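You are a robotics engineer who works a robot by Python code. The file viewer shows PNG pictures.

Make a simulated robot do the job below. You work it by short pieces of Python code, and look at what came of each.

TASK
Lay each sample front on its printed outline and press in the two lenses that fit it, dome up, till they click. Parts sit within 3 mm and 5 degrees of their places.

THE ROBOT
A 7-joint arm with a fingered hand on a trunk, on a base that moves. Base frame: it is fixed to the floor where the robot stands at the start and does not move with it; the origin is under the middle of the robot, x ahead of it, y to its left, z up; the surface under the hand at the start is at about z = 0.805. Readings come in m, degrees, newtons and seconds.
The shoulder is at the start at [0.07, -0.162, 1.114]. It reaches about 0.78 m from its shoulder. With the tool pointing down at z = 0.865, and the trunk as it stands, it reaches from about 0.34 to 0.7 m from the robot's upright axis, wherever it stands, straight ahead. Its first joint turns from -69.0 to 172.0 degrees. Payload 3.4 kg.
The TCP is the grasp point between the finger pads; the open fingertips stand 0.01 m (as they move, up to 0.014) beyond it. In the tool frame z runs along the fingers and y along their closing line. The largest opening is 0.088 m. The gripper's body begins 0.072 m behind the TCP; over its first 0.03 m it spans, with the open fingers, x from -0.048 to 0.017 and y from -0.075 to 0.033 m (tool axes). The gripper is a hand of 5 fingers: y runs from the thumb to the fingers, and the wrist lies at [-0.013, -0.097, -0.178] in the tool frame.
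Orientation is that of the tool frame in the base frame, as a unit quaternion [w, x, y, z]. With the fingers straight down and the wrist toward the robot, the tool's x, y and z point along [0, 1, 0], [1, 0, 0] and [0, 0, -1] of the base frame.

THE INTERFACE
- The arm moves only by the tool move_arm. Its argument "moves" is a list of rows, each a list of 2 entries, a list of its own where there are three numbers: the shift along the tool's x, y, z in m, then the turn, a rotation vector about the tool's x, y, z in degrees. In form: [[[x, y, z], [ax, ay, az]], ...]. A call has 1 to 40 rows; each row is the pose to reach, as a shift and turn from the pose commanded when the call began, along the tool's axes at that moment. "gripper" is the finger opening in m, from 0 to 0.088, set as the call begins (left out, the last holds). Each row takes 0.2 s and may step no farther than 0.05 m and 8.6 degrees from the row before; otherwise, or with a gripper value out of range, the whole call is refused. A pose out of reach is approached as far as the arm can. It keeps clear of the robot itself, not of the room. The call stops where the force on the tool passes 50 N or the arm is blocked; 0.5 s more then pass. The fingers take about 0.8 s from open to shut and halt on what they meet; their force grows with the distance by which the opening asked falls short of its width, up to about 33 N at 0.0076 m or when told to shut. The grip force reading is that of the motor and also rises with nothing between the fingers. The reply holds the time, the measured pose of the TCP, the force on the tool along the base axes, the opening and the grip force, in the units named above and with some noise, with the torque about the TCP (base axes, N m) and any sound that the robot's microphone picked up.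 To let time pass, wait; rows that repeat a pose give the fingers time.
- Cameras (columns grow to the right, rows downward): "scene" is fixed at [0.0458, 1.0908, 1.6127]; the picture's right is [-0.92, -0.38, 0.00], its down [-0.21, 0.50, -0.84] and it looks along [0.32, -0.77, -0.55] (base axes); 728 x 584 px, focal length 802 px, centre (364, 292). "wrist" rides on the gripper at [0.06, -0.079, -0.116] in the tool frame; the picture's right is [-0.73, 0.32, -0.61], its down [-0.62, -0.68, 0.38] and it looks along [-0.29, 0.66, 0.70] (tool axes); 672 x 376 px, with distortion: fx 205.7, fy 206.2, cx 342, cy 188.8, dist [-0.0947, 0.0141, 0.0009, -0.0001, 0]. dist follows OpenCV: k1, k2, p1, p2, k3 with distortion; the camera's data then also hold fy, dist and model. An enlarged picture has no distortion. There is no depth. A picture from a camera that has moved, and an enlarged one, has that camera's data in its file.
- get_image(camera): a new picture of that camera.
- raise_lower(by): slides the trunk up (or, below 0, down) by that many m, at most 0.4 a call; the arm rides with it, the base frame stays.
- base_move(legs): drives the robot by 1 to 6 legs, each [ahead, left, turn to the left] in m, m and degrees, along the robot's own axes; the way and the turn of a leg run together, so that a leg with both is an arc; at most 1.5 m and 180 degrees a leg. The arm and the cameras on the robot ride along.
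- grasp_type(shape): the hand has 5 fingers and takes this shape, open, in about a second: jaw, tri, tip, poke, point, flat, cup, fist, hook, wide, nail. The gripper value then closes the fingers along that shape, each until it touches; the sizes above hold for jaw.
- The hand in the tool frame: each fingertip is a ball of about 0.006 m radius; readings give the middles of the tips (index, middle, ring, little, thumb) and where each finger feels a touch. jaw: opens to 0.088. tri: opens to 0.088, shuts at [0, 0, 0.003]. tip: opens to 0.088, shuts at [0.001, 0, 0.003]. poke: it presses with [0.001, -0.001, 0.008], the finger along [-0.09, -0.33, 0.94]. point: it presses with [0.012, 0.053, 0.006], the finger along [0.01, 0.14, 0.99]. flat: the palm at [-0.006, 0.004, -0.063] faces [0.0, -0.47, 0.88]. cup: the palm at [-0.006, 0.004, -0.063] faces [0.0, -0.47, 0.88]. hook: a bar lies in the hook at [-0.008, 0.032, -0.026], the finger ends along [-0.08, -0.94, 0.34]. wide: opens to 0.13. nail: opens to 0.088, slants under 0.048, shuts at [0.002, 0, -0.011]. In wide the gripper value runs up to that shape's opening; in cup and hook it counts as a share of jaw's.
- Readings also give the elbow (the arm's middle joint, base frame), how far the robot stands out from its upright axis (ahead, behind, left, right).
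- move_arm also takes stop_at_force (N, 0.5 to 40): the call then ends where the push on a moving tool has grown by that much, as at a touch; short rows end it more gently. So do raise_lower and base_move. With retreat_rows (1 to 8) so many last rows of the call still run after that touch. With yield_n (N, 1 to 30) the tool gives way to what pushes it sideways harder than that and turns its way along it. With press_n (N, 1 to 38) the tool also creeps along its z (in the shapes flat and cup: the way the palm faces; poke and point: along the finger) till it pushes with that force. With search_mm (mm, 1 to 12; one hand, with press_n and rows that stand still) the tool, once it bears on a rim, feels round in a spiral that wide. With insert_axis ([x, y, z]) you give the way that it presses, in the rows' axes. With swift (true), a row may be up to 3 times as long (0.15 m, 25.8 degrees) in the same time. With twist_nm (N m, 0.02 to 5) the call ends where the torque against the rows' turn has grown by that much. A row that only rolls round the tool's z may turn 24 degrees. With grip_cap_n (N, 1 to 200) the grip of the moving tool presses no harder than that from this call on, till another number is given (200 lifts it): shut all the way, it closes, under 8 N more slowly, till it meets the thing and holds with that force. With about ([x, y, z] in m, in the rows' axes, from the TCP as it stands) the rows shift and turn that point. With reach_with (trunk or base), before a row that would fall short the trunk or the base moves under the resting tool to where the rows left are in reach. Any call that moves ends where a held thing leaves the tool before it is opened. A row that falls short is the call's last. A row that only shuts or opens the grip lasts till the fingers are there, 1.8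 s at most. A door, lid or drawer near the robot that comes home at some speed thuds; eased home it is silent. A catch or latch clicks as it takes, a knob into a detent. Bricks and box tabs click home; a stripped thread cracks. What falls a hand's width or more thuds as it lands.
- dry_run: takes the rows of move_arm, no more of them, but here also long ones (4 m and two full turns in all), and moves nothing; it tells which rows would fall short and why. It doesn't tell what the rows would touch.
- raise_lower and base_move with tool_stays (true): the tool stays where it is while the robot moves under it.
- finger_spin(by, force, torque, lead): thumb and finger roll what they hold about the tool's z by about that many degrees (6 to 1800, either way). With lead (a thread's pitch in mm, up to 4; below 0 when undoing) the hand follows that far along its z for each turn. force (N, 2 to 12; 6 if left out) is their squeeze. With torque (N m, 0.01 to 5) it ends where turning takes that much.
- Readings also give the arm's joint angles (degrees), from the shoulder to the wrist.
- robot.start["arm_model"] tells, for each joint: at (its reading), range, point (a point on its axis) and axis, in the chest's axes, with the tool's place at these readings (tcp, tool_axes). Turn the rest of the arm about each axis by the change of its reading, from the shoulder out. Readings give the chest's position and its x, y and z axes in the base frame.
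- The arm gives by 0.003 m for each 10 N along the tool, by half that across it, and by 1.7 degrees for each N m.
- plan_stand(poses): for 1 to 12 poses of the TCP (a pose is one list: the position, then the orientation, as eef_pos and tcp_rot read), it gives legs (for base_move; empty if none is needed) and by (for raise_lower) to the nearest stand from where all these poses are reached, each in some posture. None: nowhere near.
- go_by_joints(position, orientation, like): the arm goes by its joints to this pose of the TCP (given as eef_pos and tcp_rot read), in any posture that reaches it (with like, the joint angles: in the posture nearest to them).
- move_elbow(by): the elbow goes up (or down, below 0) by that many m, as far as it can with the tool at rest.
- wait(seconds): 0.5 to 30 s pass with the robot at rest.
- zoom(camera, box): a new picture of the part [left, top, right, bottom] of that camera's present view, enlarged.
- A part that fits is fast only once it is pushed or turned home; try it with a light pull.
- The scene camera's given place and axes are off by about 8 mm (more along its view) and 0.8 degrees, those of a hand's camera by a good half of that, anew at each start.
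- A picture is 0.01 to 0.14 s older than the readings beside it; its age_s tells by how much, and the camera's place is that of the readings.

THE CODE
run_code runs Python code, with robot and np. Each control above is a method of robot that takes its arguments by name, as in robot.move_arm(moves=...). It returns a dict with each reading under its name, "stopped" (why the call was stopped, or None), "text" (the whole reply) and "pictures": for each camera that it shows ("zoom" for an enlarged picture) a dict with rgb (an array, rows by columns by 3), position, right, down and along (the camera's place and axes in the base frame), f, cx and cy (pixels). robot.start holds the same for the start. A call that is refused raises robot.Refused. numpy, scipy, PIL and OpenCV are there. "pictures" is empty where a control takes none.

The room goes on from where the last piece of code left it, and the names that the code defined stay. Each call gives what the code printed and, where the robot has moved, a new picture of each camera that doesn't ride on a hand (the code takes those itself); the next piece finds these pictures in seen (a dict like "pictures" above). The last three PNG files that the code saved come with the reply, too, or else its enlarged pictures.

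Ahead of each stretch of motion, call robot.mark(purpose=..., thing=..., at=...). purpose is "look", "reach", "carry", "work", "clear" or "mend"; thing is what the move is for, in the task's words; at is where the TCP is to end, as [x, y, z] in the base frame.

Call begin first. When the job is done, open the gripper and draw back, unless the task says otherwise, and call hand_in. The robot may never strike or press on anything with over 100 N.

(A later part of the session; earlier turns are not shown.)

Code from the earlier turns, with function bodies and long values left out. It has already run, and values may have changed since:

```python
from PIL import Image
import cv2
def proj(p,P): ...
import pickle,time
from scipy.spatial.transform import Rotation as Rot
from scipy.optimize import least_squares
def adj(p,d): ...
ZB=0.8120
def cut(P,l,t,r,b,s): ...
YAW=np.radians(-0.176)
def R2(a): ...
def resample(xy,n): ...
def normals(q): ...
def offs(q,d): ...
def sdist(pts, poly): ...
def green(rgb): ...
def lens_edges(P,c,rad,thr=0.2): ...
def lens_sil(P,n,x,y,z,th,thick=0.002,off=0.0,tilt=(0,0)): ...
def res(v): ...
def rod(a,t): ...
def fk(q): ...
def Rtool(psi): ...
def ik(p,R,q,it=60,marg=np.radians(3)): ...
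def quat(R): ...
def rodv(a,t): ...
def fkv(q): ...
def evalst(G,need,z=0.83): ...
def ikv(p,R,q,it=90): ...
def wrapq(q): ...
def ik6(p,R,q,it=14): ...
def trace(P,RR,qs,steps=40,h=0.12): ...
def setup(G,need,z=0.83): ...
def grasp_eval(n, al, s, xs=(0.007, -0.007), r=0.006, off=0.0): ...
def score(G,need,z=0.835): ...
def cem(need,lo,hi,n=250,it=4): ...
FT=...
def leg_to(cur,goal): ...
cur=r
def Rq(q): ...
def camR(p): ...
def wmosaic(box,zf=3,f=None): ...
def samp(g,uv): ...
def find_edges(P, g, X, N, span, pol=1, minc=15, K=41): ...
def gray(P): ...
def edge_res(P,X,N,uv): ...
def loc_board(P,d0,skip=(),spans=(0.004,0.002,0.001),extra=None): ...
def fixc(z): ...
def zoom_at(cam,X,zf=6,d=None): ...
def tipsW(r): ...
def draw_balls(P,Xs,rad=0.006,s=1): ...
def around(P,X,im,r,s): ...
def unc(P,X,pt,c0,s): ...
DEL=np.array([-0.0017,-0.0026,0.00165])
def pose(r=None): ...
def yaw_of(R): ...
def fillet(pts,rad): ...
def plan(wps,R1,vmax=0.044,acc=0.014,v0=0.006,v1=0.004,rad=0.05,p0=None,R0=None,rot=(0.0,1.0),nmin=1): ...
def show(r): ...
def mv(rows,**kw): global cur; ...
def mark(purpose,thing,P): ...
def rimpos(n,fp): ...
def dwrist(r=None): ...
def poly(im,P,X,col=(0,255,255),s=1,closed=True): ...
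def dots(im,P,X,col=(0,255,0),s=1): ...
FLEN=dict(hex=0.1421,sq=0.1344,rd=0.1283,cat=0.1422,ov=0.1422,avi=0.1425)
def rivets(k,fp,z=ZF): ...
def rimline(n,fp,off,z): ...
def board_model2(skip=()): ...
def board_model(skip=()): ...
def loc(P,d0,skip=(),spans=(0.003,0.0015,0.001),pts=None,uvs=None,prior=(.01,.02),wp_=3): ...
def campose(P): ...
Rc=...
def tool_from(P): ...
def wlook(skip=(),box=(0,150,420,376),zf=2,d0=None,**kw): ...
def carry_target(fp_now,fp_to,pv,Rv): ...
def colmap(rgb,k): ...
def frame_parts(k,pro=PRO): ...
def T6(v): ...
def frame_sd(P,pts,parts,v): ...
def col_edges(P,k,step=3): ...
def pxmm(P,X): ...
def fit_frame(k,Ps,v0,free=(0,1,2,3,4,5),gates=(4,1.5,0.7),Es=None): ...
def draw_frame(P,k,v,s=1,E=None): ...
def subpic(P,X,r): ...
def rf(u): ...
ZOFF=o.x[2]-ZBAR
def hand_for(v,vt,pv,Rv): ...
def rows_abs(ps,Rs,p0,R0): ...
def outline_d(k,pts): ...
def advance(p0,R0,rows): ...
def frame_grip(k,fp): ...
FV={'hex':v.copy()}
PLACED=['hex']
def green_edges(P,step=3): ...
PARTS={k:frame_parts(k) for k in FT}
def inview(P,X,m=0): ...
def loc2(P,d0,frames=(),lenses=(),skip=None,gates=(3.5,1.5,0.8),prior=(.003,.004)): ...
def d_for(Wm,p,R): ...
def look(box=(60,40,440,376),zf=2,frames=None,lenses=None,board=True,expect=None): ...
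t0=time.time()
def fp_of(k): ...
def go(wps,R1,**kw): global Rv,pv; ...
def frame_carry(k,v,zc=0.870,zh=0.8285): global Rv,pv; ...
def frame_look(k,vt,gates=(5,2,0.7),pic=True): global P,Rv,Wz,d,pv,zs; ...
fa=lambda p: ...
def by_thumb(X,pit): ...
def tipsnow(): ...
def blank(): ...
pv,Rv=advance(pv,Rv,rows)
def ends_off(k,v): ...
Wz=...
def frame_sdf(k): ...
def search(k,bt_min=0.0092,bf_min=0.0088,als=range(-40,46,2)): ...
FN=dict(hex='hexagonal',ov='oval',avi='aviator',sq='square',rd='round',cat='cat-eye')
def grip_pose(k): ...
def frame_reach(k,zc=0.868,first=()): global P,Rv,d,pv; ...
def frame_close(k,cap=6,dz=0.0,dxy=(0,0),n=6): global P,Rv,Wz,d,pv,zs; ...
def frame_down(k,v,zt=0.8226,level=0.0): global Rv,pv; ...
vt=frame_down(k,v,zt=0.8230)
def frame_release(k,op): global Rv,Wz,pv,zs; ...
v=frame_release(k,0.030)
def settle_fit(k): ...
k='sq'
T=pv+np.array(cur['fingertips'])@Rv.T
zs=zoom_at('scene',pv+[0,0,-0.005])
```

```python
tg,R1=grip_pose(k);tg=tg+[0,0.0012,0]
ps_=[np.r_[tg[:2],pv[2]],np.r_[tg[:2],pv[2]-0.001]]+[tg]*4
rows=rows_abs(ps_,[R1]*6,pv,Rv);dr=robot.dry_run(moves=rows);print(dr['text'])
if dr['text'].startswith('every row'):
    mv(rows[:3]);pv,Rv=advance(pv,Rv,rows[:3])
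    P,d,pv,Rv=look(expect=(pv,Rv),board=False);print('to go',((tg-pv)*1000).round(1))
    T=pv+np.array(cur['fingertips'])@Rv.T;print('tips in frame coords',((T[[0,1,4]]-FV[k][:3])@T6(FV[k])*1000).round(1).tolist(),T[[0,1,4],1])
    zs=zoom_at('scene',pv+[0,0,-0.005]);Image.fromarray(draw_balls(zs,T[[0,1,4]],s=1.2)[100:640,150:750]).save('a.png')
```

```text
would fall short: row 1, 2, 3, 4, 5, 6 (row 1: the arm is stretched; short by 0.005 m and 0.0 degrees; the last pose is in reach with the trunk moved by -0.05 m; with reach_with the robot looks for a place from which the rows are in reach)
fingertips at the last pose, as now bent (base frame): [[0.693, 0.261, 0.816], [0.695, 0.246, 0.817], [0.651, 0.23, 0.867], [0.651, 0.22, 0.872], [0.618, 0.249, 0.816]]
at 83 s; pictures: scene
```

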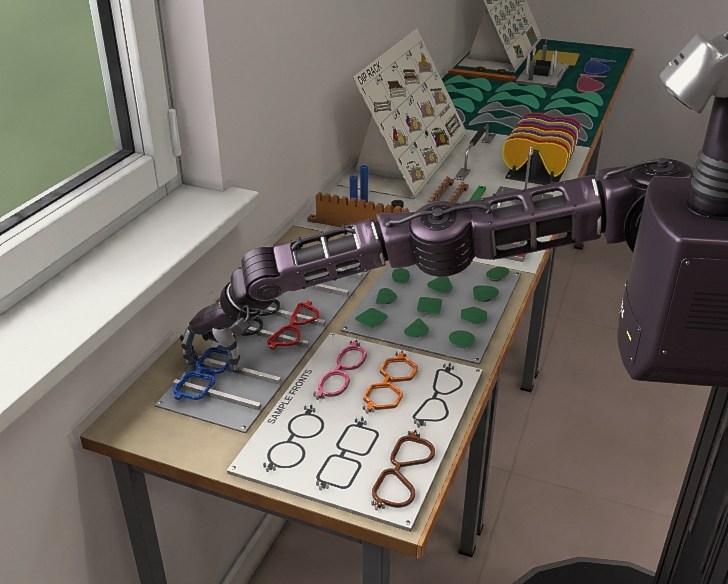

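```python
ps_=[pv+[0,0,0.004],np.r_[tg[:2],pv[2]+0.003],tg+[0,0,0.003],tg+[0,0,0.002]]
rows=rows_abs(ps_,[Rv]+[R1]*3,pv,Rv)
mv(rows,reach_with='trunk');pv,Rv=advance(pv,Rv,rows);print(cur['chest position'])
P,d,pv,Rv=look(expect=(pv,Rv),board=False);print('to go',((tg-pv)*1000).round(1))
T=pv+np.array(cur['fingertips'])@Rv.T;print('tips in frame coords',((T[[0,1,4]]-FV[k][:3])@T6(FV[k])*1000).round(1).tolist(),T[[0,1,4],1])
zs=zoom_at('scene',pv+[0,0,-0.005]);Image.fromarray(draw_balls(zs,T[[0,1,4]],s=1.2)[100:640,150:750]).save('a.png')
```

```text
t=83.7 map p=[0.6525 0.2442 0.825 ] yaw=3.89 tilt=[-0.23 -0.41] F=[-0.3, 0.9, 0.2] gap=0.0651 gf=0.1 stopped=stopped in row 1: the held thing left the tool; the commanded pose is now the measured one
   tips [[7.2, 37.3, 4.1], [-6.6, 37.7, 3.8], [0.2, -37.9, 3.0]] q [82.3, -1.0, -112.9, 18.2, 84.1, -44.8, 42.3]
   > joints allow a turn about the tool's z of: [0.0, -20.0]
   > moved under the tool (ahead, left, up): [0.0, 0.0, -0.002]
   > stopped in row 1: the held thing left the tool; the commanded pose is now the measured one
[-0.0666, 0.1426, 1.1093]
vision p=[0.6506 0.2432 0.8279] yaw=3.93 tilt=[-0.23 -0.66] n=[90, 317] e=0.38 minus reading [-1.9 -1.   2.8] minus expected [-1.9 -3.7  1.6]
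to go [ 1.9  3.7 -3.6]
tips in frame coords [[25.6, -13.0, 5.6], [26.4, -26.8, 6.0], [-49.4, -22.4, 5.9]] [0.25294692 0.23920818 0.24081   ]
at 84 s; pictures: scene, a.png
```

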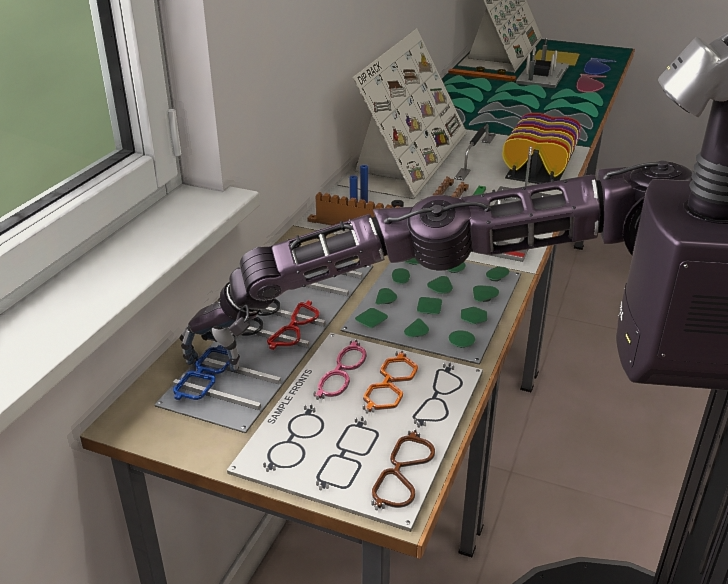

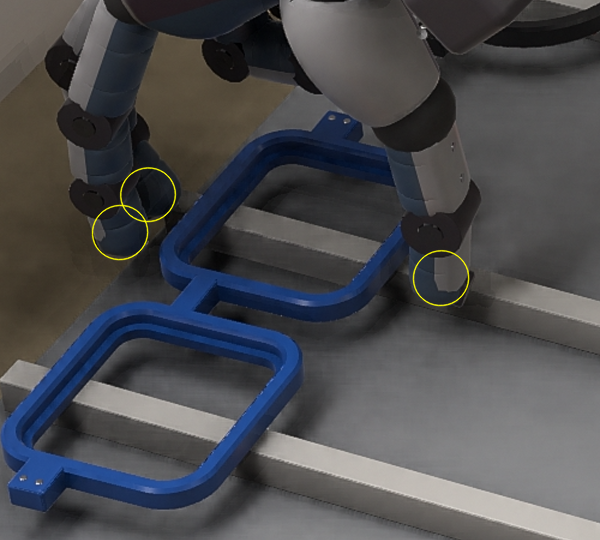

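```python
ps_=[pv+[0,0,0.002],np.r_[tg[:2],pv[2]+0.001],tg+[0,0,0.0025]]
rows=rows_abs(ps_,[Rv]+[R1]*2,pv,Rv)
mv(rows,reach_with='trunk');pv,Rv=advance(pv,Rv,rows);print(cur['chest position'])
P,d,pv,Rv=look(expect=(pv,Rv),board=False);print('to go',((tg-pv)*1000).round(1))
T=pv+np.array(cur['fingertips'])@Rv.T;print('tips in frame coords',((T[[0,1,4]]-FV[k][:3])@T6(FV[k])*1000).round(1).tolist(),T[[0,1,4],1])
zs=zoom_at('scene',pv+[0,0,-0.005]);Image.fromarray(draw_balls(zs,T[[0,1,4]],s=1.2)[100:640,150:750]).save('a.png')
```

```text
t=84.5 map p=[0.6526 0.2474 0.8264] yaw=3.89 tilt=[-0.23 -0.41] F=[0.6, 0.5, -0.2] gap=0.0651 gf=0.1 stopped=None
   tips [[7.2, 37.3, 4.1], [-6.6, 37.7, 3.8], [0.2, -37.9, 3.0]] q [80.7, -5.2, -109.1, 8.5, 85.8, -45.3, 34.9]
   > out of reach, approached as far as the arm can: row 3 (row 3: the arm is stretched; short by 0.003 m and 0.0 degrees)
   > joints allow a turn about the tool's z of: [0.0, -20.0]
[-0.0665, 0.1427, 1.1087]
vision p=[0.6505 0.2468 0.8296] yaw=3.95 tilt=[-0.2  -0.56] n=[89, 301] e=0.40 minus reading [-2.1 -0.6  3.2] minus expected [-2.  -0.1  2.8]
to go [ 2.   0.1 -5.3]
tips in frame coords [[25.6, -9.4, 7.3], [26.5, -23.2, 7.7], [-49.3, -18.9, 7.7]] [0.2565325  0.24279394 0.2443739 ]
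at 85 s; pictures: scene, a.png
```

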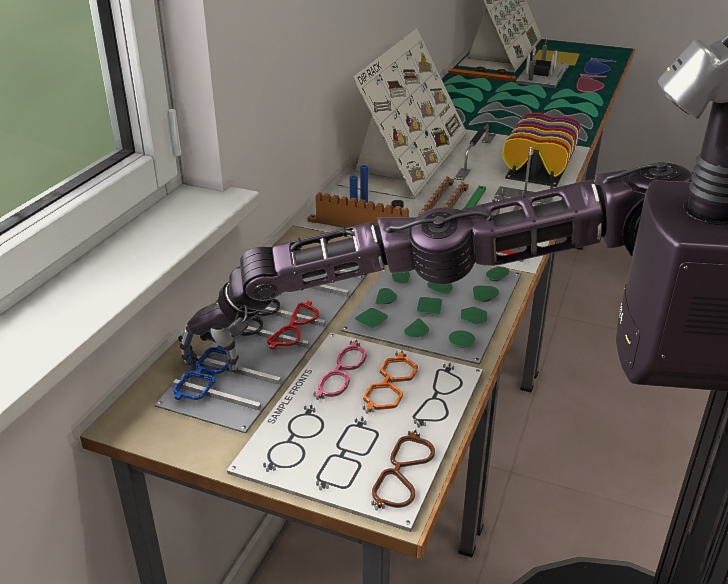

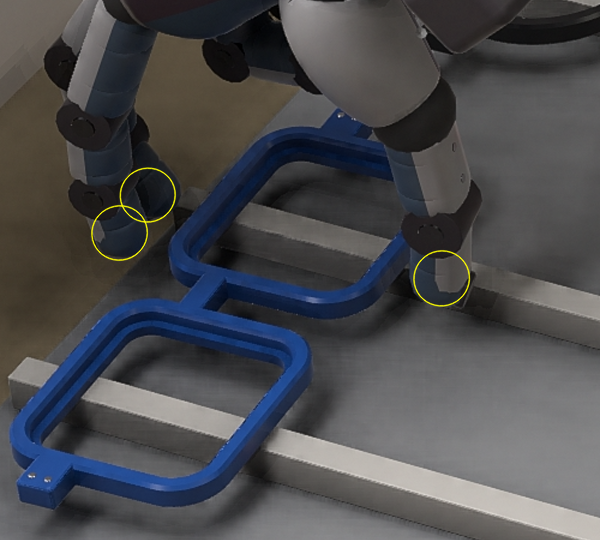

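```python
cur=robot.raise_lower(by=-0.0056);show(cur);pv=pv+[0,0,-0.0056]
P,d,pv,Rv=look(expect=(pv,Rv),board=False);print('to go',((tg-pv)*1000).round(1))
if abs(tg[2]-pv[2])<0.0013:
    mv([[[0,0,0],[0,0,0]]]*5,gripper=0.0,grip_cap_n=6)
    P,d,pv,Rv=look(expect=(pv,Rv),board=False,frames=[f for f in FV if f!=k])
    zs=zoom_at('scene',FV[k][:3]+[-0.009,0,0]);Wz=adj(wmosaic([220,140,430,335],3.2),d)
    v,E=fit_frame(k,[zs,Wz],FV[k])
    T=pv+np.array(cur['fingertips'])@Rv.T;print('tips in frame coords',((T[[0,1,4]]-v[:3])@T6(v)*1000).round(1).tolist())
    Image.fromarray(draw_frame(zs,k,v,1.2)[100:640,150:750]).save('a.png')
```

```text
t=85.1 map p=[0.6532 0.2474 0.8208] yaw=3.89 tilt=[-0.23 -0.41] F=[0.7, -0.9, -0.1] gap=0.0651 gf=0.0 stopped=None
   tips [[7.2, 37.3, 4.1], [-6.6, 37.7, 3.8], [0.2, -37.9, 3.0]] q [80.5, -5.2, -108.1, 8.4, 84.7, -45.2, 34.8]
vision p=[0.6508 0.2459 0.8236] yaw=3.92 tilt=[-0.26 -0.65] n=[91, 309] e=0.42 minus reading [-2.4 -1.5  2.9] minus expected [ 0.3 -0.9 -0.4]
to go [1.7 1.  0.7]
t=87.3 map p=[0.6532 0.2474 0.821 ] yaw=3.89 tilt=[-0.22 -0.57] F=[0.0, 0.8, -0.2] gap=0.0475 gf=6.2 stopped=None
   tips [[7.4, 25.4, 3.5], [-7.2, 24.6, 2.9], [-0.2, -34.1, 3.1]] q [80.5, -5.2, -108.2, 8.4, 84.7, -45.2, 34.9]
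   > mean force: [0.1, 0.26, 0.28]
   > touch: [[0.0063, 0.0204, 0.0036], [-0.0085, 0.0222, 0.003], -, -, [-0.0004, -0.0298, 0.0037]]
   > joints allow a turn about the tool's z of: [0.0, -20.0]
vision p=[0.6506 0.247  0.8245] yaw=3.88 tilt=[-0.34 -0.57] n=[105] e=0.30 minus reading [-2.6 -0.4  3.4] minus expected [-0.2  1.1  0.9]
sq: xyz=[0.656  0.2658 0.82  ] yaw,roll,pitch=[-0.41 -0.12 -0.2 ] n=[522, 676] med=0.13mm
tips in frame coords [[19.5, -9.6, 1.1], [19.8, -24.2, 1.8], [-39.2, -21.6, 1.2]]
at 87 s; pictures: scene, a.png
```

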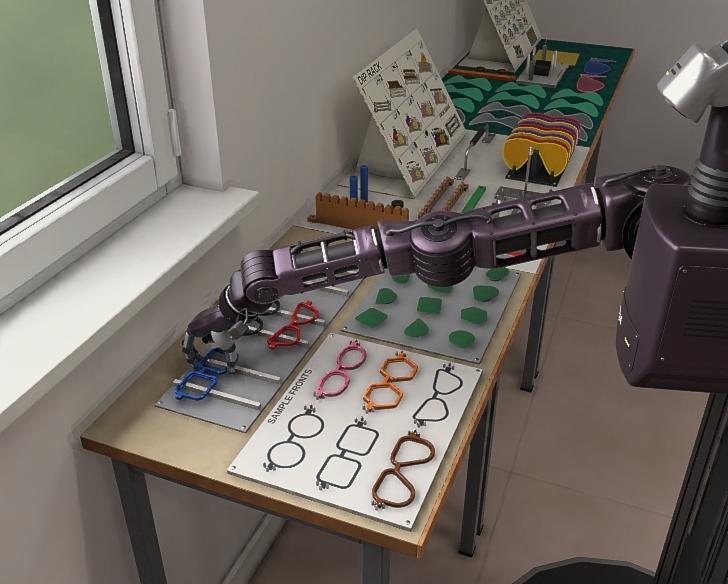

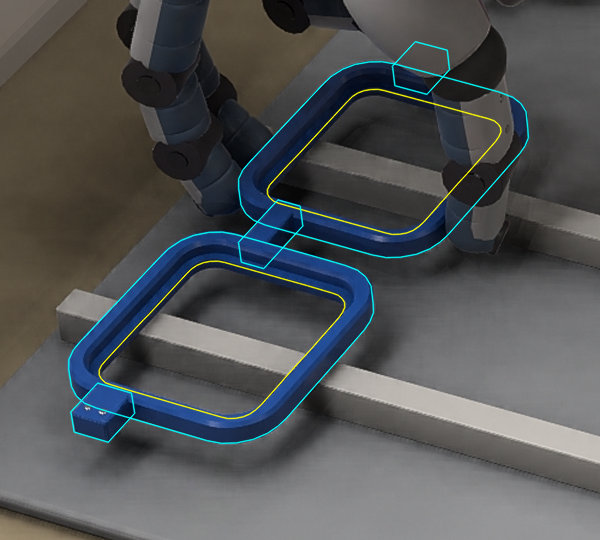

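```python
def frame_carry(k,v,zc=0.866,zh=0.831,back=0.0):
    global pv,Rv
    vt=v.copy();vt[:2]=FT[k][:2];vt[2]=zh;vt[3]=YAW
    dth=YAW-v[3];p1=np.r_[FT[k][:2]+R2(dth)@(pv[:2]-v[:2]),pv[2]+zh-v[2]];R1=rod([0,0,1],dth)@Rv
    wps=[[pv[0]-back,pv[1],zc],[p1[0],p1[1],zc],p1]
    rows=plan(wps,R1,p0=pv,R0=Rv,v0=0.004,acc=0.010,rad=0.035,rot=(0.15,0.85))
    dr=robot.dry_run(moves=rows)
    if not dr['text'].startswith('every row'): print(dr['text']);return None
    mark('carry',FN[k]+' sample front',[p1[0],p1[1],0.823])
    mv(rows);pv,Rv=advance(pv,Rv,rows);return vt
vt=frame_carry(k,v,back=0.004)
if vt is not None:
    v=frame_look(k,vt,gates=(8,4,2,0.7))
    T=pv+np.array(cur['fingertips'])@Rv.T;print('tips in frame coords',((T[[0,1,4]]-v[:3])@T6(v)*1000).round(1).tolist())
```

```text
t=90.3 map p=[0.3813 0.3182 0.833 ] yaw=4.30 tilt=[-0.22 -0.58] F=[-0.8, -0.3, -1.0] gap=0.0475 gf=5.8 stopped=None
   tips [[7.1, 24.0, 3.5], [-7.2, 24.6, 2.9], [-0.2, -34.1, 3.1]] q [100.9, 3.9, -121.5, 104.3, 56.8, -74.3, 122.4]
   > touch: [[0.0065, 0.0211, 0.003], [-0.0068, 0.0214, 0.0029], -, -, [0.0002, -0.0303, 0.0029]]
   > joints allow a turn about the tool's z of: [70.0, -70.0]
vision p=[0.3802 0.3186 0.8359] yaw=4.28 tilt=[-0.23 -0.47] n=[261, 42, 478, 451] e=0.40 minus reading [-1.1  0.4  2.9] minus expected [ 1.3 -2.   0.4]
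sq: xyz=[0.3855 0.3375 0.8306] yaw,roll,pitch=[ 0.12 -1.22 -0.74] n=[642, 747] med=0.09mm
   off target mm [ 1.2 -1.9]
tips in frame coords [[18.2, -10.1, 1.5], [19.9, -24.3, 1.8], [-39.2, -21.6, 2.0]]
at 90 s; pictures: scene, a.png
```

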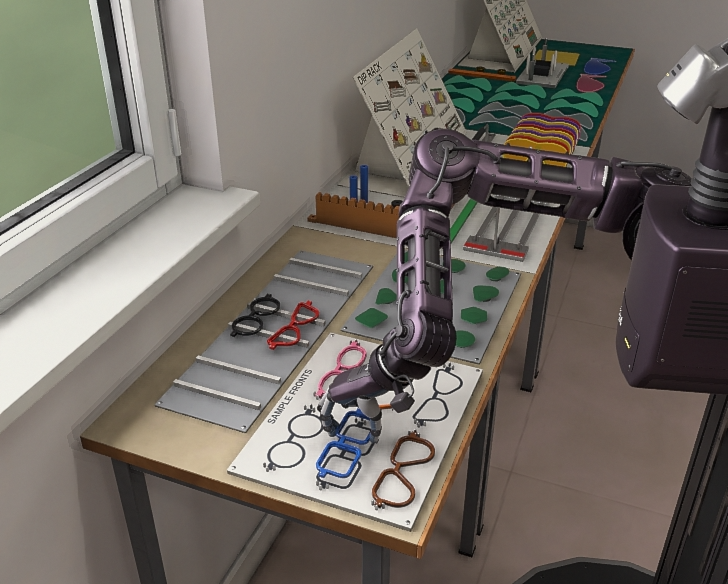

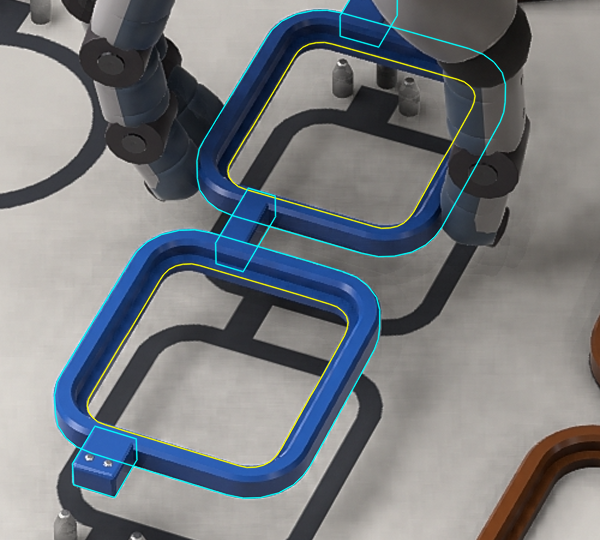

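```python
def frame_place(k,v,op,zt=0.8224):
    vt=frame_down(k,v,zt=zt)
    if vt is None: return False
    v=frame_look(k,vt,gates=(3,1.5,0.7));eo=ends_off(k,v);print(eo.round(1).tolist())
    if np.abs(eo[:,:2]).max()<1.5 and eo[:,2].max()<7.2:
        frame_release(k,op);return True
    return False
print(frame_place(k,v,0.066))
```

```text
t=91.7 map p=[0.3791 0.321  0.8189] yaw=4.30 tilt=[ 1.   -0.61] F=[0.7, -0.1, 0.1] gap=0.0469 gf=6.0 stopped=None
   tips [[7.7, 23.9, 4.3], [-7.2, 24.6, 2.9], [-0.2, -34.1, 3.1]] q [98.8, 3.7, -122.0, 103.6, 54.2, -73.7, 123.9]
   > touch: [[0.0064, 0.0198, 0.0041], [-0.0076, 0.0201, 0.0029], -, -, [-0.0001, -0.0301, 0.0025]]
   > joints allow a turn about the tool's z of: [70.0, -80.0]
vision p=[0.3793 0.3217 0.8223] yaw=4.30 tilt=[ 0.78 -0.64] n=[269, 449, 303] e=0.39 minus reading [0.2 0.7 3.5] minus expected [ 0.3  1.2 -0.1]
sq: xyz=[0.3844 0.3407 0.8178] yaw,roll,pitch=[ 0.14  0.39 -0.53] n=[563, 673] med=0.11mm
   off target mm [0.1 1.2]
[[-0.3, 1.2, 5.2], [0.5, 1.2, 4.3]]
t=93.1 map p=[0.3791 0.3212 0.819 ] yaw=4.30 tilt=[ 1.   -0.61] F=[0.5, 0.4, 0.2] gap=0.0687 gf=0.1 stopped=None
   tips [[7.8, 39.5, 3.8], [-7.0, 38.5, 3.4], [-0.6, -40.2, 2.9]] q [98.8, 3.6, -122.0, 103.6, 54.2, -73.7, 123.9]
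   > mean force: [0.01, -0.17, -0.02]
   > joints allow a turn about the tool's z of: [70.0, -80.0]
sq: xyz=[0.3844 0.3399 0.8126] yaw,roll,pitch=[ 0.23  0.02 -0.07] n=[520, 605] med=0.09mm
[[-0.4  0.4 -0.3]
 [ 0.6  0.4 -0.4]]
True
at 93 s; pictures: scene, a.png
```

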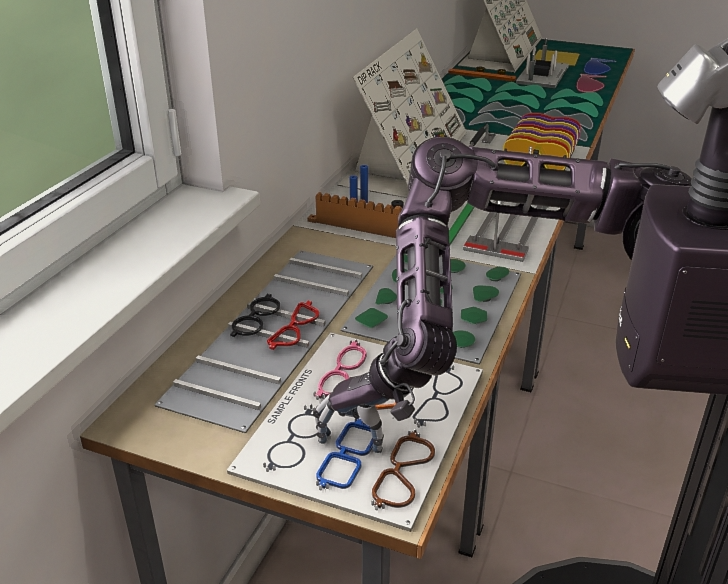

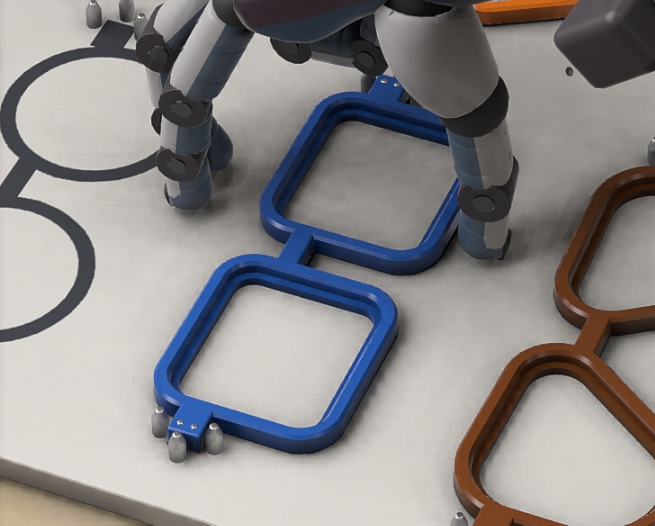

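```python
GAIN=np.array([1.007,1.003,1.0])
_plan=plan
def plan(wps,R1,p0=None,R0=None,**kw):
    return _plan([p0+(np.array(w,float)-p0)*GAIN for w in wps],R1,p0=p0,R0=R0,**kw)
def go(wps,R1,check=False,**kw):
    global pv,Rv
    pk={a:kw.pop(a) for a in list(kw) if a in ('vmax','acc','v0','v1','rad','rot','nmin')}
    rows=plan(wps,R1,p0=pv,R0=Rv,**pk)
    if check:
        dr=robot.dry_run(moves=rows)
        if not dr['text'].startswith('every row'): print(dr['text']);return None
    r=mv(rows,**kw);pv,Rv=np.array(wps[-1],float),R1;return r
def frame_reach(k,op=None,zc=0.868):
    global pv,Rv,P,d
    tg,R1=grip_pose(k);mark('reach',FN[k]+' sample front',tg)
    kw={} if op is None else dict(gripper=float(op))
    if go([[pv[0],pv[1],zc],[tg[0],tg[1],zc],tg+[0,0,0.0045]],R1,check=True,v0=0.008,acc=0.010,v1=0.003,rad=0.03,rot=(0.1,0.8),**kw) is None: return False
    P,d,pv,Rv=look(box=(20,40,440,376),expect=(pv,Rv),board=True);print('   to go',((tg-pv)*1000).round(1))
    T=pv+np.array(cur['fingertips'])@Rv.T;print('tips in frame coords',((T[[0,1,4]]-FV[k][:3])@T6(FV[k])*1000).round(1).tolist(),T[[0,1,4],1])
    zs=zoom_at('scene',pv+[0,0,-0.005]);Image.fromarray(draw_balls(zs,T[[0,1,4]],s=1.2)[100:640,150:750]).save('a.png');return True
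def frame_carry(k,v,zc=0.866,zh=0.831):
    vt=v.copy();vt[:2]=FT[k][:2];vt[2]=zh;vt[3]=YAW
    dth=YAW-v[3];p1=np.r_[FT[k][:2]+R2(dth)@(pv[:2]-v[:2]),pv[2]+zh-v[2]];R1=rod([0,0,1],dth)@Rv
    mark('carry',FN[k]+' sample front',[p1[0],p1[1],0.823])
    r=go([[pv[0],pv[1],zc],[p1[0],p1[1],zc],p1],R1,check=True,v0=0.004,acc=0.010,rad=0.035,rot=(0.15,0.85))
    return None if r is None else vt
settle_fit('sq')
k='rd';frame_reach(k)
```

```text
sq: xyz=[0.3843 0.3403 0.813 ] yaw,roll,pitch=[0.2 0.  0. ] n=[517] med=0.07mm
   off target mm [-0.   0.8]
t=96.6 map p=[0.6549 0.0591 0.8232] yaw=30.67 tilt=[ 0.85 -0.35] F=[0.4, -0.8, 0.5] gap=0.0687 gf=0.0 stopped=None
   tips [[7.8, 39.5, 3.8], [-7.0, 38.5, 3.4], [-0.6, -40.2, 2.9]] q [84.8, 35.9, -106.8, 47.5, 106.7, -35.2, -8.9]
   > joints allow a turn about the tool's z of: [0.0, -20.0]
vision p=[0.651  0.0591 0.8257] yaw=30.92 tilt=[ 1.24 -0.61] n=[697, 282, 0] e=0.50 minus reading [-3.9 -0.   2.4] minus expected [-1.3 -4.2 -3.1]
   to go [ 1.3  4.2 -1.4]
tips in frame coords [[19.1, -8.9, 4.3], [25.9, -22.1, 4.5], [-44.8, -57.2, 3.5]] [0.08615719 0.07294023 0.03799774]
at 97 s; pictures: scene, a.png
```

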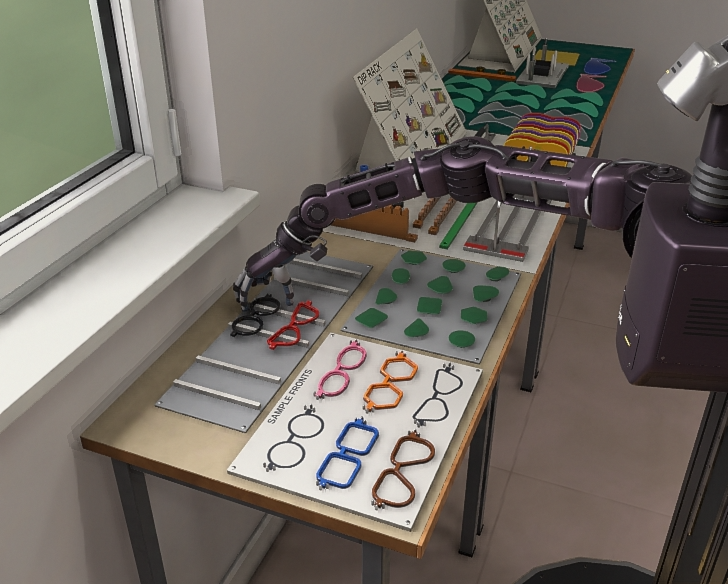

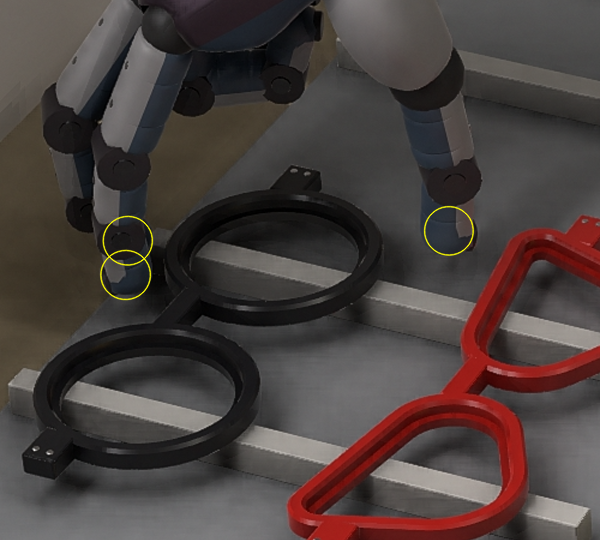

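```python
def cmdR():
    key='fingertips at the last pose, as now bent (base frame)'
    f=lambda s:np.array(robot.dry_run(moves=[[s,[0,0,0]]])[key]).mean(0)
    o=f([0,0,0]);B=np.array([(f([1.9,0,0])-o),(f([0,1.9,0])-o)]);B/=np.linalg.norm(B,axis=1)[:,None]
    M=np.array([B[0],B[1],np.cross(B[0],B[1])]).T;U,_,Vt=np.linalg.svd(M);return U@Vt
t0=time.time();Rc=cmdR();print(time.time()-t0)
print('cmd vs vision',np.degrees(Rot.from_matrix(Rc@Rv.T).as_rotvec()).round(2),'cmd vs reading',np.degrees(Rot.from_matrix(Rc@pose()[1].T).as_rotvec()).round(2),'cmd vs aim',np.degrees(Rot.from_matrix(Rc@grip_pose(k)[1].T).as_rotvec()).round(2))
blank()
```

```text
Traceback (most recent call last):
  File "code84", line 6, in <module>
    t0=time.time();Rc=cmdR();print(time.time()-t0)
                      ~~~~^^
  File "code84", line 4, in cmdR
    o=f([0,0,0]);B=np.array([(f([1.9,0,0])-o),(f([0,1.9,0])-o)]);B/=np.linalg.norm(B,axis=1)[:,None]
                              ~^^^^^^^^^^^
  File "code84", line 3, in <lambda>
    f=lambda s:np.array(robot.dry_run(moves=[[s,[0,0,0]]])[key]).mean(0)
                        ~~~~~~~~~~~~~^^^^^^^^^^^^^^^^^^^^^
Refused: 1.9 is not a number from -1.5 to 1.5
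at 97 s; pictures: scene
```

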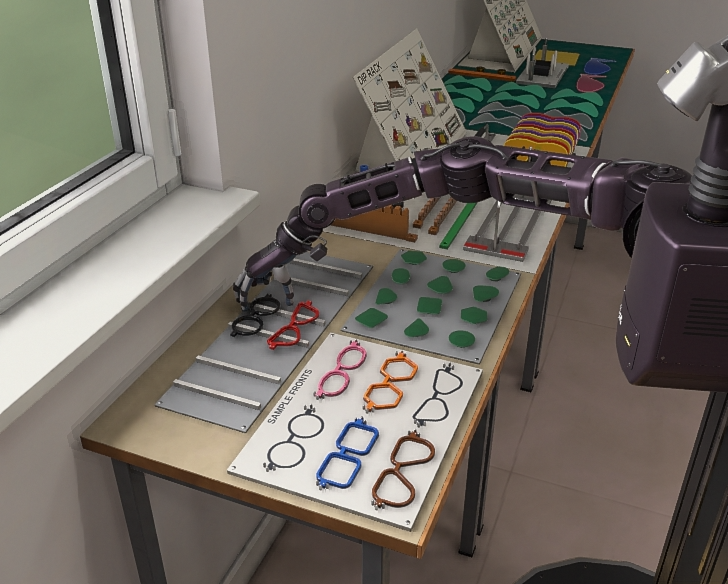

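```python
KEY='fingertips at the last pose, as now bent (base frame)'
def cmd_tips(s): return np.array(robot.dry_run(moves=[[s,[0,0,0]]])[KEY])
def cmdR():
    o=cmd_tips([0,0,0]).mean(0);B=np.array([cmd_tips([0.8,0,0]).mean(0)-o,cmd_tips([0,0.8,0]).mean(0)-o]);print(np.linalg.norm(B,axis=1));B/=np.linalg.norm(B,axis=1)[:,None]
    M=np.array([B[0],B[1],np.cross(B[0],B[1])]).T;U,_,Vt=np.linalg.svd(M);return U@Vt
t0=time.time();Rc=cmdR();print(time.time()-t0)
print('cmd vs vision',np.degrees(Rot.from_matrix(Rc@Rv.T).as_rotvec()).round(2),'cmd vs reading',np.degrees(Rot.from_matrix(Rc@pose()[1].T).as_rotvec()).round(2),'cmd vs aim',np.degrees(Rot.from_matrix(Rc@grip_pose(k)[1].T).as_rotvec()).round(2))
o=cmd_tips([0,0,0]);pc=(o-np.array(cur['fingertips'])@Rc.T).mean(0)+DEL;print('cmd pos',pc.round(4),'vision',pv.round(4),'reading',pose()[0].round(4))
blank()
```

```text
[0.7999742 0.800192 ]
1.497704029083252
cmd vs vision [-0.55  0.19 -0.36] cmd vs reading [-0.17 -0.07 -0.11] cmd vs aim [ 0.38  0.09 -0.29]
cmd pos [0.6529 0.0612 0.8239] vision [0.651  0.0591 0.8257] reading [0.6549 0.0591 0.8232]
at 97 s; pictures: scene, n.png
```

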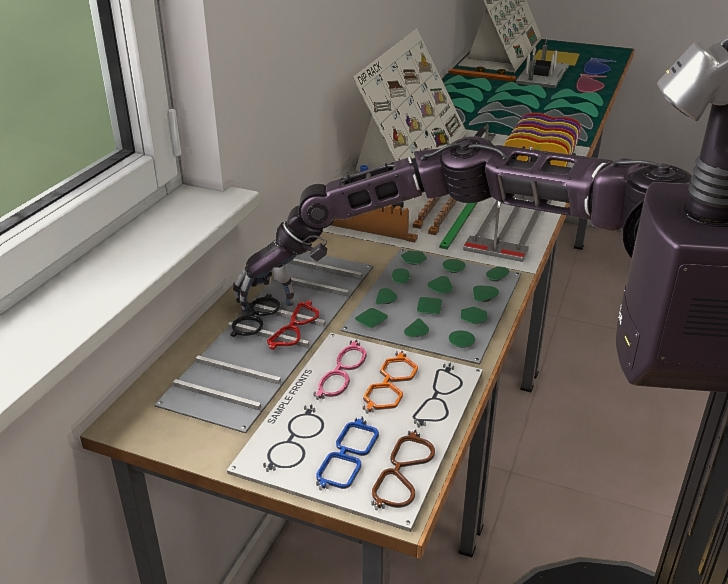

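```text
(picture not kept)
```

```python
def cmdR():
    o=cmd_tips([0,0,0]).mean(0);B=np.array([cmd_tips([0.9,0,0]).mean(0)-o,cmd_tips([0,0.9,0]).mean(0)-o]);B/=np.linalg.norm(B,axis=1)[:,None]
    M=np.array([B[0],B[1],np.cross(B[0],B[1])]).T;U,_,Vt=np.linalg.svd(M);return U@Vt
GAIN=np.array([1.005,1.0,1.0])
def go(wps,R1,check=False,**kw):
    # long move: aim the commanded axes at R1
    global pv,Rv
    pk={a:kw.pop(a) for a in list(kw) if a in ('vmax','acc','v0','v1','rad','rot','nmin')}
    rows=plan(wps,R1,p0=pv,R0=cmdR(),**pk)
    if check:
        dr=robot.dry_run(moves=rows)
        if not dr['text'].startswith('every row'): print(dr['text']);return None
    r=mv(rows,**kw);pv,Rv=np.array(wps[-1],float),R1;return r
tg,R1=grip_pose(k);ps_=[tg+[0.0005,0,0]]*6
v=frame_close(k,6,dxy=(0.0008,0))
Image.fromarray(draw_frame(zs,k,v,1.2)[100:640,150:750]).save('a.png')
```

```text
t=98.9 map p=[0.6551 0.0654 0.8224] yaw=30.77 tilt=[-0.21 -0.14] F=[0.7, -0.6, -0.3] gap=0.0492 gf=5.7 stopped=None
   tips [[8.3, 30.0, 4.4], [-6.4, 29.5, 3.8], [0.2, -31.5, 2.4]] q [84.8, 34.3, -107.2, 46.0, 105.9, -35.8, -8.3]
   > mean force: [0.13, -0.07, -0.11]
   > touch: [[0.0068, 0.0256, 0.0043], [-0.0054, 0.0258, 0.0034], -, -, [0.0014, -0.0275, 0.0033]]
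   > joints allow a turn about the tool's z of: [0.0, -10.0]
vision p=[0.6528 0.0642 0.8231] yaw=30.97 tilt=[0.19 0.02] n=[716, 0] e=0.59 minus reading [-2.3 -1.2  0.8] minus expected [-0.3  1.  -1.2]
rd: xyz=[0.6612 0.0963 0.8184] yaw,roll,pitch=[-0.32  0.18  0.76] n=[468, 435] med=0.16mm
tips in frame coords [[13.1, -9.4, 0.6], [20.3, -22.3, 1.3], [-35.3, -48.3, 2.0]]
at 99 s; pictures: scene, a.png
```

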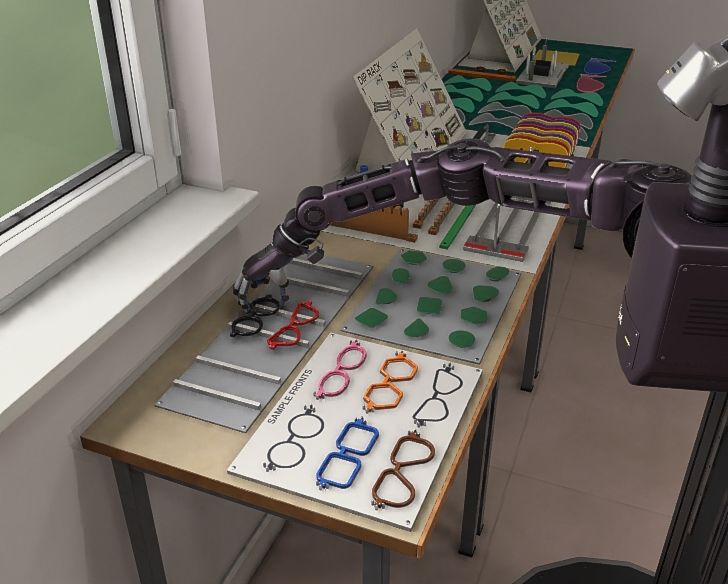

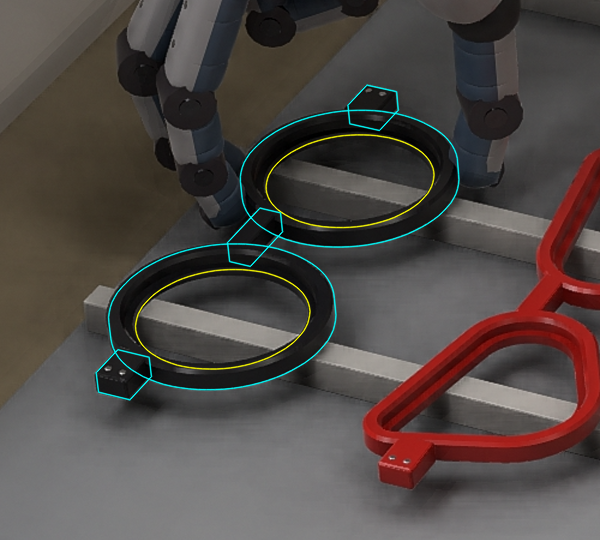

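```python
vt=frame_carry(k,v,zh=0.832)
if vt is not None:
    v=frame_look(k,vt,gates=(8,4,2,0.7))
    T=pv+np.array(cur['fingertips'])@Rv.T;print('tips in frame coords',((T[[0,1,4]]-v[:3])@T6(v)*1000).round(1).tolist())
```

```text
t=101.9 map p=[0.4602 0.3072 0.8358] yaw=31.18 tilt=[0.07 0.36] F=[-0.2, 0.5, 0.0] gap=0.0484 gf=6.4 stopped=None
   tips [[8.3, 30.0, 4.4], [-6.4, 29.5, 3.8], [-0.1, -30.9, 3.3]] q [97.0, 16.9, -118.6, 93.8, 54.0, -49.5, 81.5]
   > touch: [[0.0073, 0.0259, 0.0034], [-0.0055, 0.0255, 0.0029], -, -, [0.0015, -0.0265, 0.0035]]
   > joints allow a turn about the tool's z of: [90.0, -30.0]
vision p=[0.4578 0.3084 0.8386] yaw=31.17 tilt=[-0.05  0.28] n=[160, 760, 449] e=0.37 minus reading [-2.4  1.2  2.8] minus expected [0.2 1.3 1.9]
rd: xyz=[0.4693 0.3402 0.8325] yaw,roll,pitch=[-4.96 -2.26 -1.6 ] n=[263, 217] med=0.20mm
   off target mm [3.4 0.9]
tips in frame coords [[10.6, -8.3, 0.9], [18.9, -20.5, 0.8], [-33.6, -51.0, 2.1]]
at 102 s; pictures: scene, a.png
```

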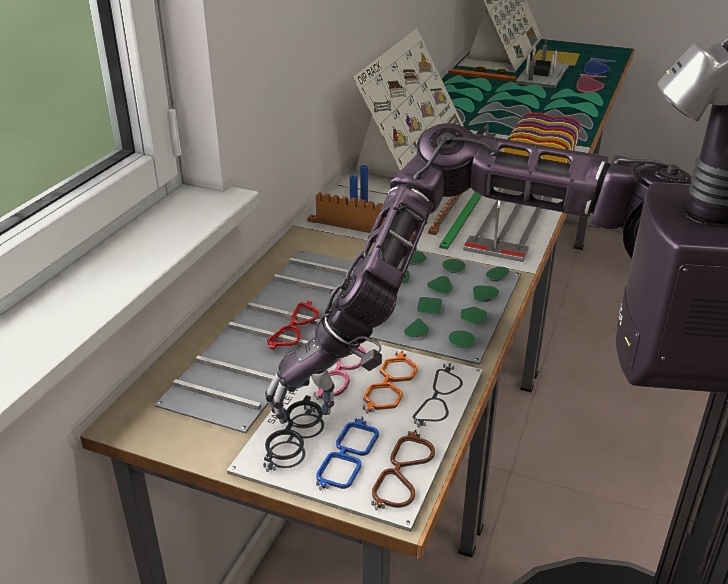

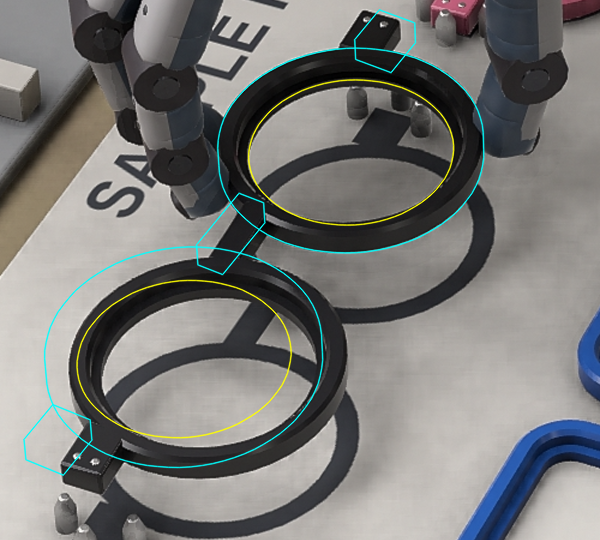

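```python
_colmap=colmap
def colmap(rgb,k):
    if k=='rd':
        a=rgb.astype(np.float32);return 46-np.maximum(a.max(2),a[...,2]+2*(a[...,2]-a[...,0]).clip(0))
    return _colmap(rgb,k)
def multi_fit(k,Ps,vt,gates=(2.5,1.2,0.6)):
    Es=[col_edges(P_,k) for P_ in Ps];best=None
    import io,contextlib
    for dv in ([0]*6,[0,0,-.001,0,-.05,0],[0.001,0.001,0,0.015,-.04,0],[-.001,.001,0,-0.015,-.04,0],[0,0.001,0.001,0,-.03,0.03]):
        with contextlib.redirect_stdout(io.StringIO()): v,E=fit_frame(k,Ps,vt+dv,gates=gates,Es=Es)
        n=sum(map(len,E))
        if best is None or n>best[0]: best=(n,v)
    return fit_frame(k,Ps,best[1],gates=(1.0,0.6),Es=Es)[0]
Wz=adj(wmosaic([170,130,430,350],3.2),d)
v=multi_fit(k,[zs,Wz],vt);print(ends_off(k,v).round(1))
im=draw_frame(zs,k,v,1.2);im2=draw_frame(Wz,k,v,1)
for im_,P_,s_ in ((im,zs,1.2),(im2,Wz,1)): dots(im_,P_,np.array([[a,b*FLEN[k]/2,0.0053] for a in (.0019,-.0019) for b in (1,-1)])@T6(v).T+v[:3],s=s_)
Image.fromarray(im[100:640,150:750]).save('a.png');Image.fromarray(im2).save('b.png')
```

```text
rd: xyz=[0.4673 0.3407 0.832 ] yaw,roll,pitch=[-0.96 -2.32 -0.95] n=[424, 310] med=0.13mm
[[ 2.3  1.4 16.4]
 [ 0.5  1.5 21.6]]
at 102 s; pictures: a.png, b.png
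```

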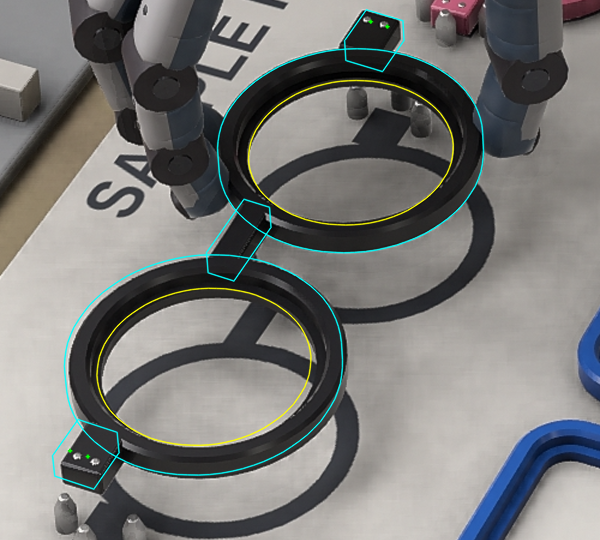

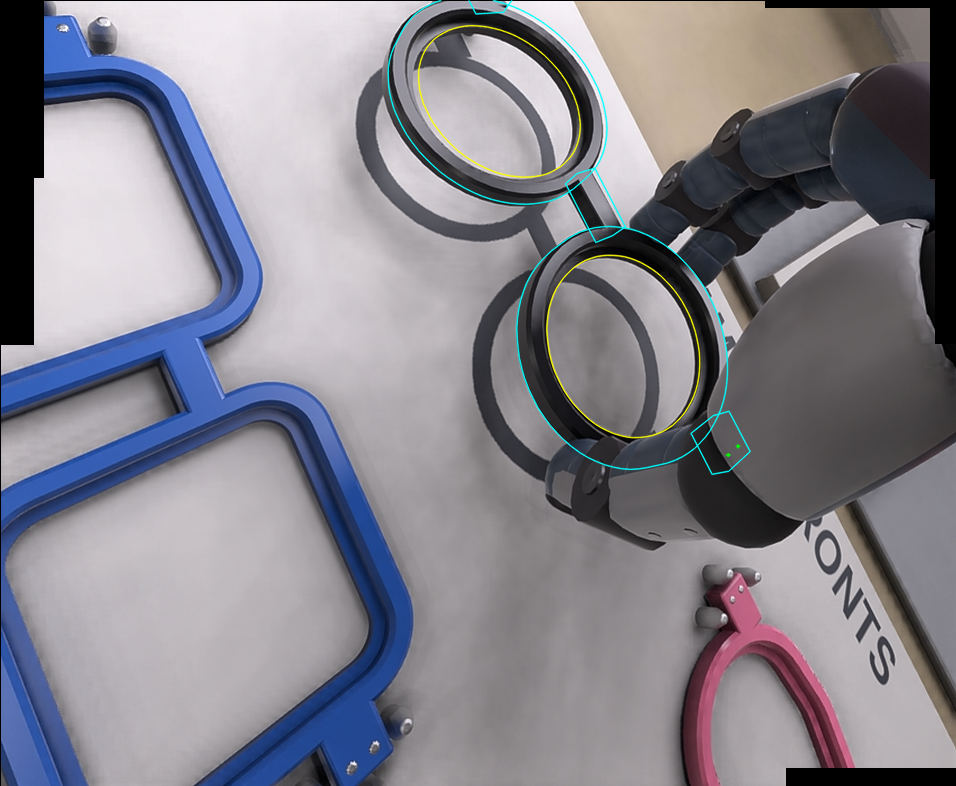

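```python
RIVL=lambda k:np.array([[a,b*FLEN[k]/2,0.0054] for b in (1,-1) for a in (.0019,-.0019)])
def find_rivets(P_,k,v,rad=0.004):
    X=RIVL(k)@T6(v).T+v[:3];out=[];g=P_['rgb'].astype(np.float32).min(2);h,w=g.shape
    for e in (0,2):
        u=proj(P_,X[e:e+2]);s=pxmm(P_,X[e]);r=int(rad*1000*s)
        if u.min()<r+8 or u[:,0].max()>w-r-8 or u[:,1].max()>h-r-8: continue
        gd=cv2.GaussianBlur(g,(0,0),0.45*s)-cv2.GaussianBlur(g,(0,0),1.0*s)
        dark=cv2.GaussianBlur(cv2.erode(g,np.ones((int(1.8*s)|1,)*2)),(0,0),0.4*s)
        dy,dx=np.mgrid[-r:r+1:0.5,-r:r+1:0.5];sc2=np.minimum(*[samp(gd-0.3*np.clip(dark-50,0,None),np.stack([q[0]+dx,q[1]+dy],-1)) for q in u])
        i=np.unravel_index(sc2.argmax(),sc2.shape)
        if sc2[i]>14: out+=[(e+j,u[j]+[dx[i],dy[i]]) for j in (0,1)]
    return out
def fit_black(Ps,v0,k='rd'):
    v=np.array(v0,float);parts=PARTS[k];Es=[col_edges(P_,k) for P_ in Ps];sc_=[pxmm(P_,v[:3]) for P_ in Ps]
    for gt in (2.0,1.0,0.6):
        RV=[find_rivets(P_,k,v,0.004 if gt>1.5 else 0.002) for P_ in Ps]
        E=[e[np.abs(frame_sd(P_,e,parts,v))<gt*s] for P_,e,s in zip(Ps,Es,sc_)]
        def rf(u):
            r=np.concatenate([frame_sd(P_,e,parts,u)/s for P_,e,s in zip(Ps,E,sc_)]);fs=gt/4;r=np.sign(r)*fs*np.sqrt(np.log1p((r/fs)**2))
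            X=RIVL(k)@T6(u).T+u[:3]
            return np.concatenate([r]+[(proj(P_,X[j])-uv)/s*6 for P_,rv,s in zip(Ps,RV,sc_) for j,uv in rv])
        o=least_squares(rf,v,x_scale=[1e-3]*3+[.02]*3,max_nfev=25);v=o.x
    nr=sum(map(len,RV));print(f'{k}: xyz={v[:3].round(4)} ypr={np.degrees(v[3:]).round(2)} n={[len(e) for e in E]} rivets={[len(r) for r in RV]} riv res mm={(o.fun[-2*nr:]/6).round(1)}');return v
Wz=adj(wmosaic([220,90,430,330],3.2),d)
v=fit_black([zs,Wz],v);print(ends_off(k,v).round(1))
def show2(k,v):
    im=draw_frame(zs,k,v,1.0);im2=draw_frame(Wz,k,v,1)
    for im_,P_ in ((im,zs),(im2,Wz)): dots(im_,P_,RIVL(k)@T6(v).T+v[:3])
    im2=cv2.resize(im2,None,fx=584/im2.shape[0],fy=584/im2.shape[0],interpolation=cv2.INTER_AREA)[:584]
    Image.fromarray(np.hstack([im[:im2.shape[0],100:650],im2])).save('a.png')
show2(k,v)
```

```text
rd: xyz=[0.467  0.3406 0.8314] ypr=[ 0.04 -2.75 -0.68] n=[438, 293] rivets=[4, 0] riv res mm=[ 0. -0.  0. -0.  0.  0.  0.  0.]
[[ 0.9  1.3 15.3]
 [ 1.4  1.5 21.5]]
at 102 s; pictures: a.png
```

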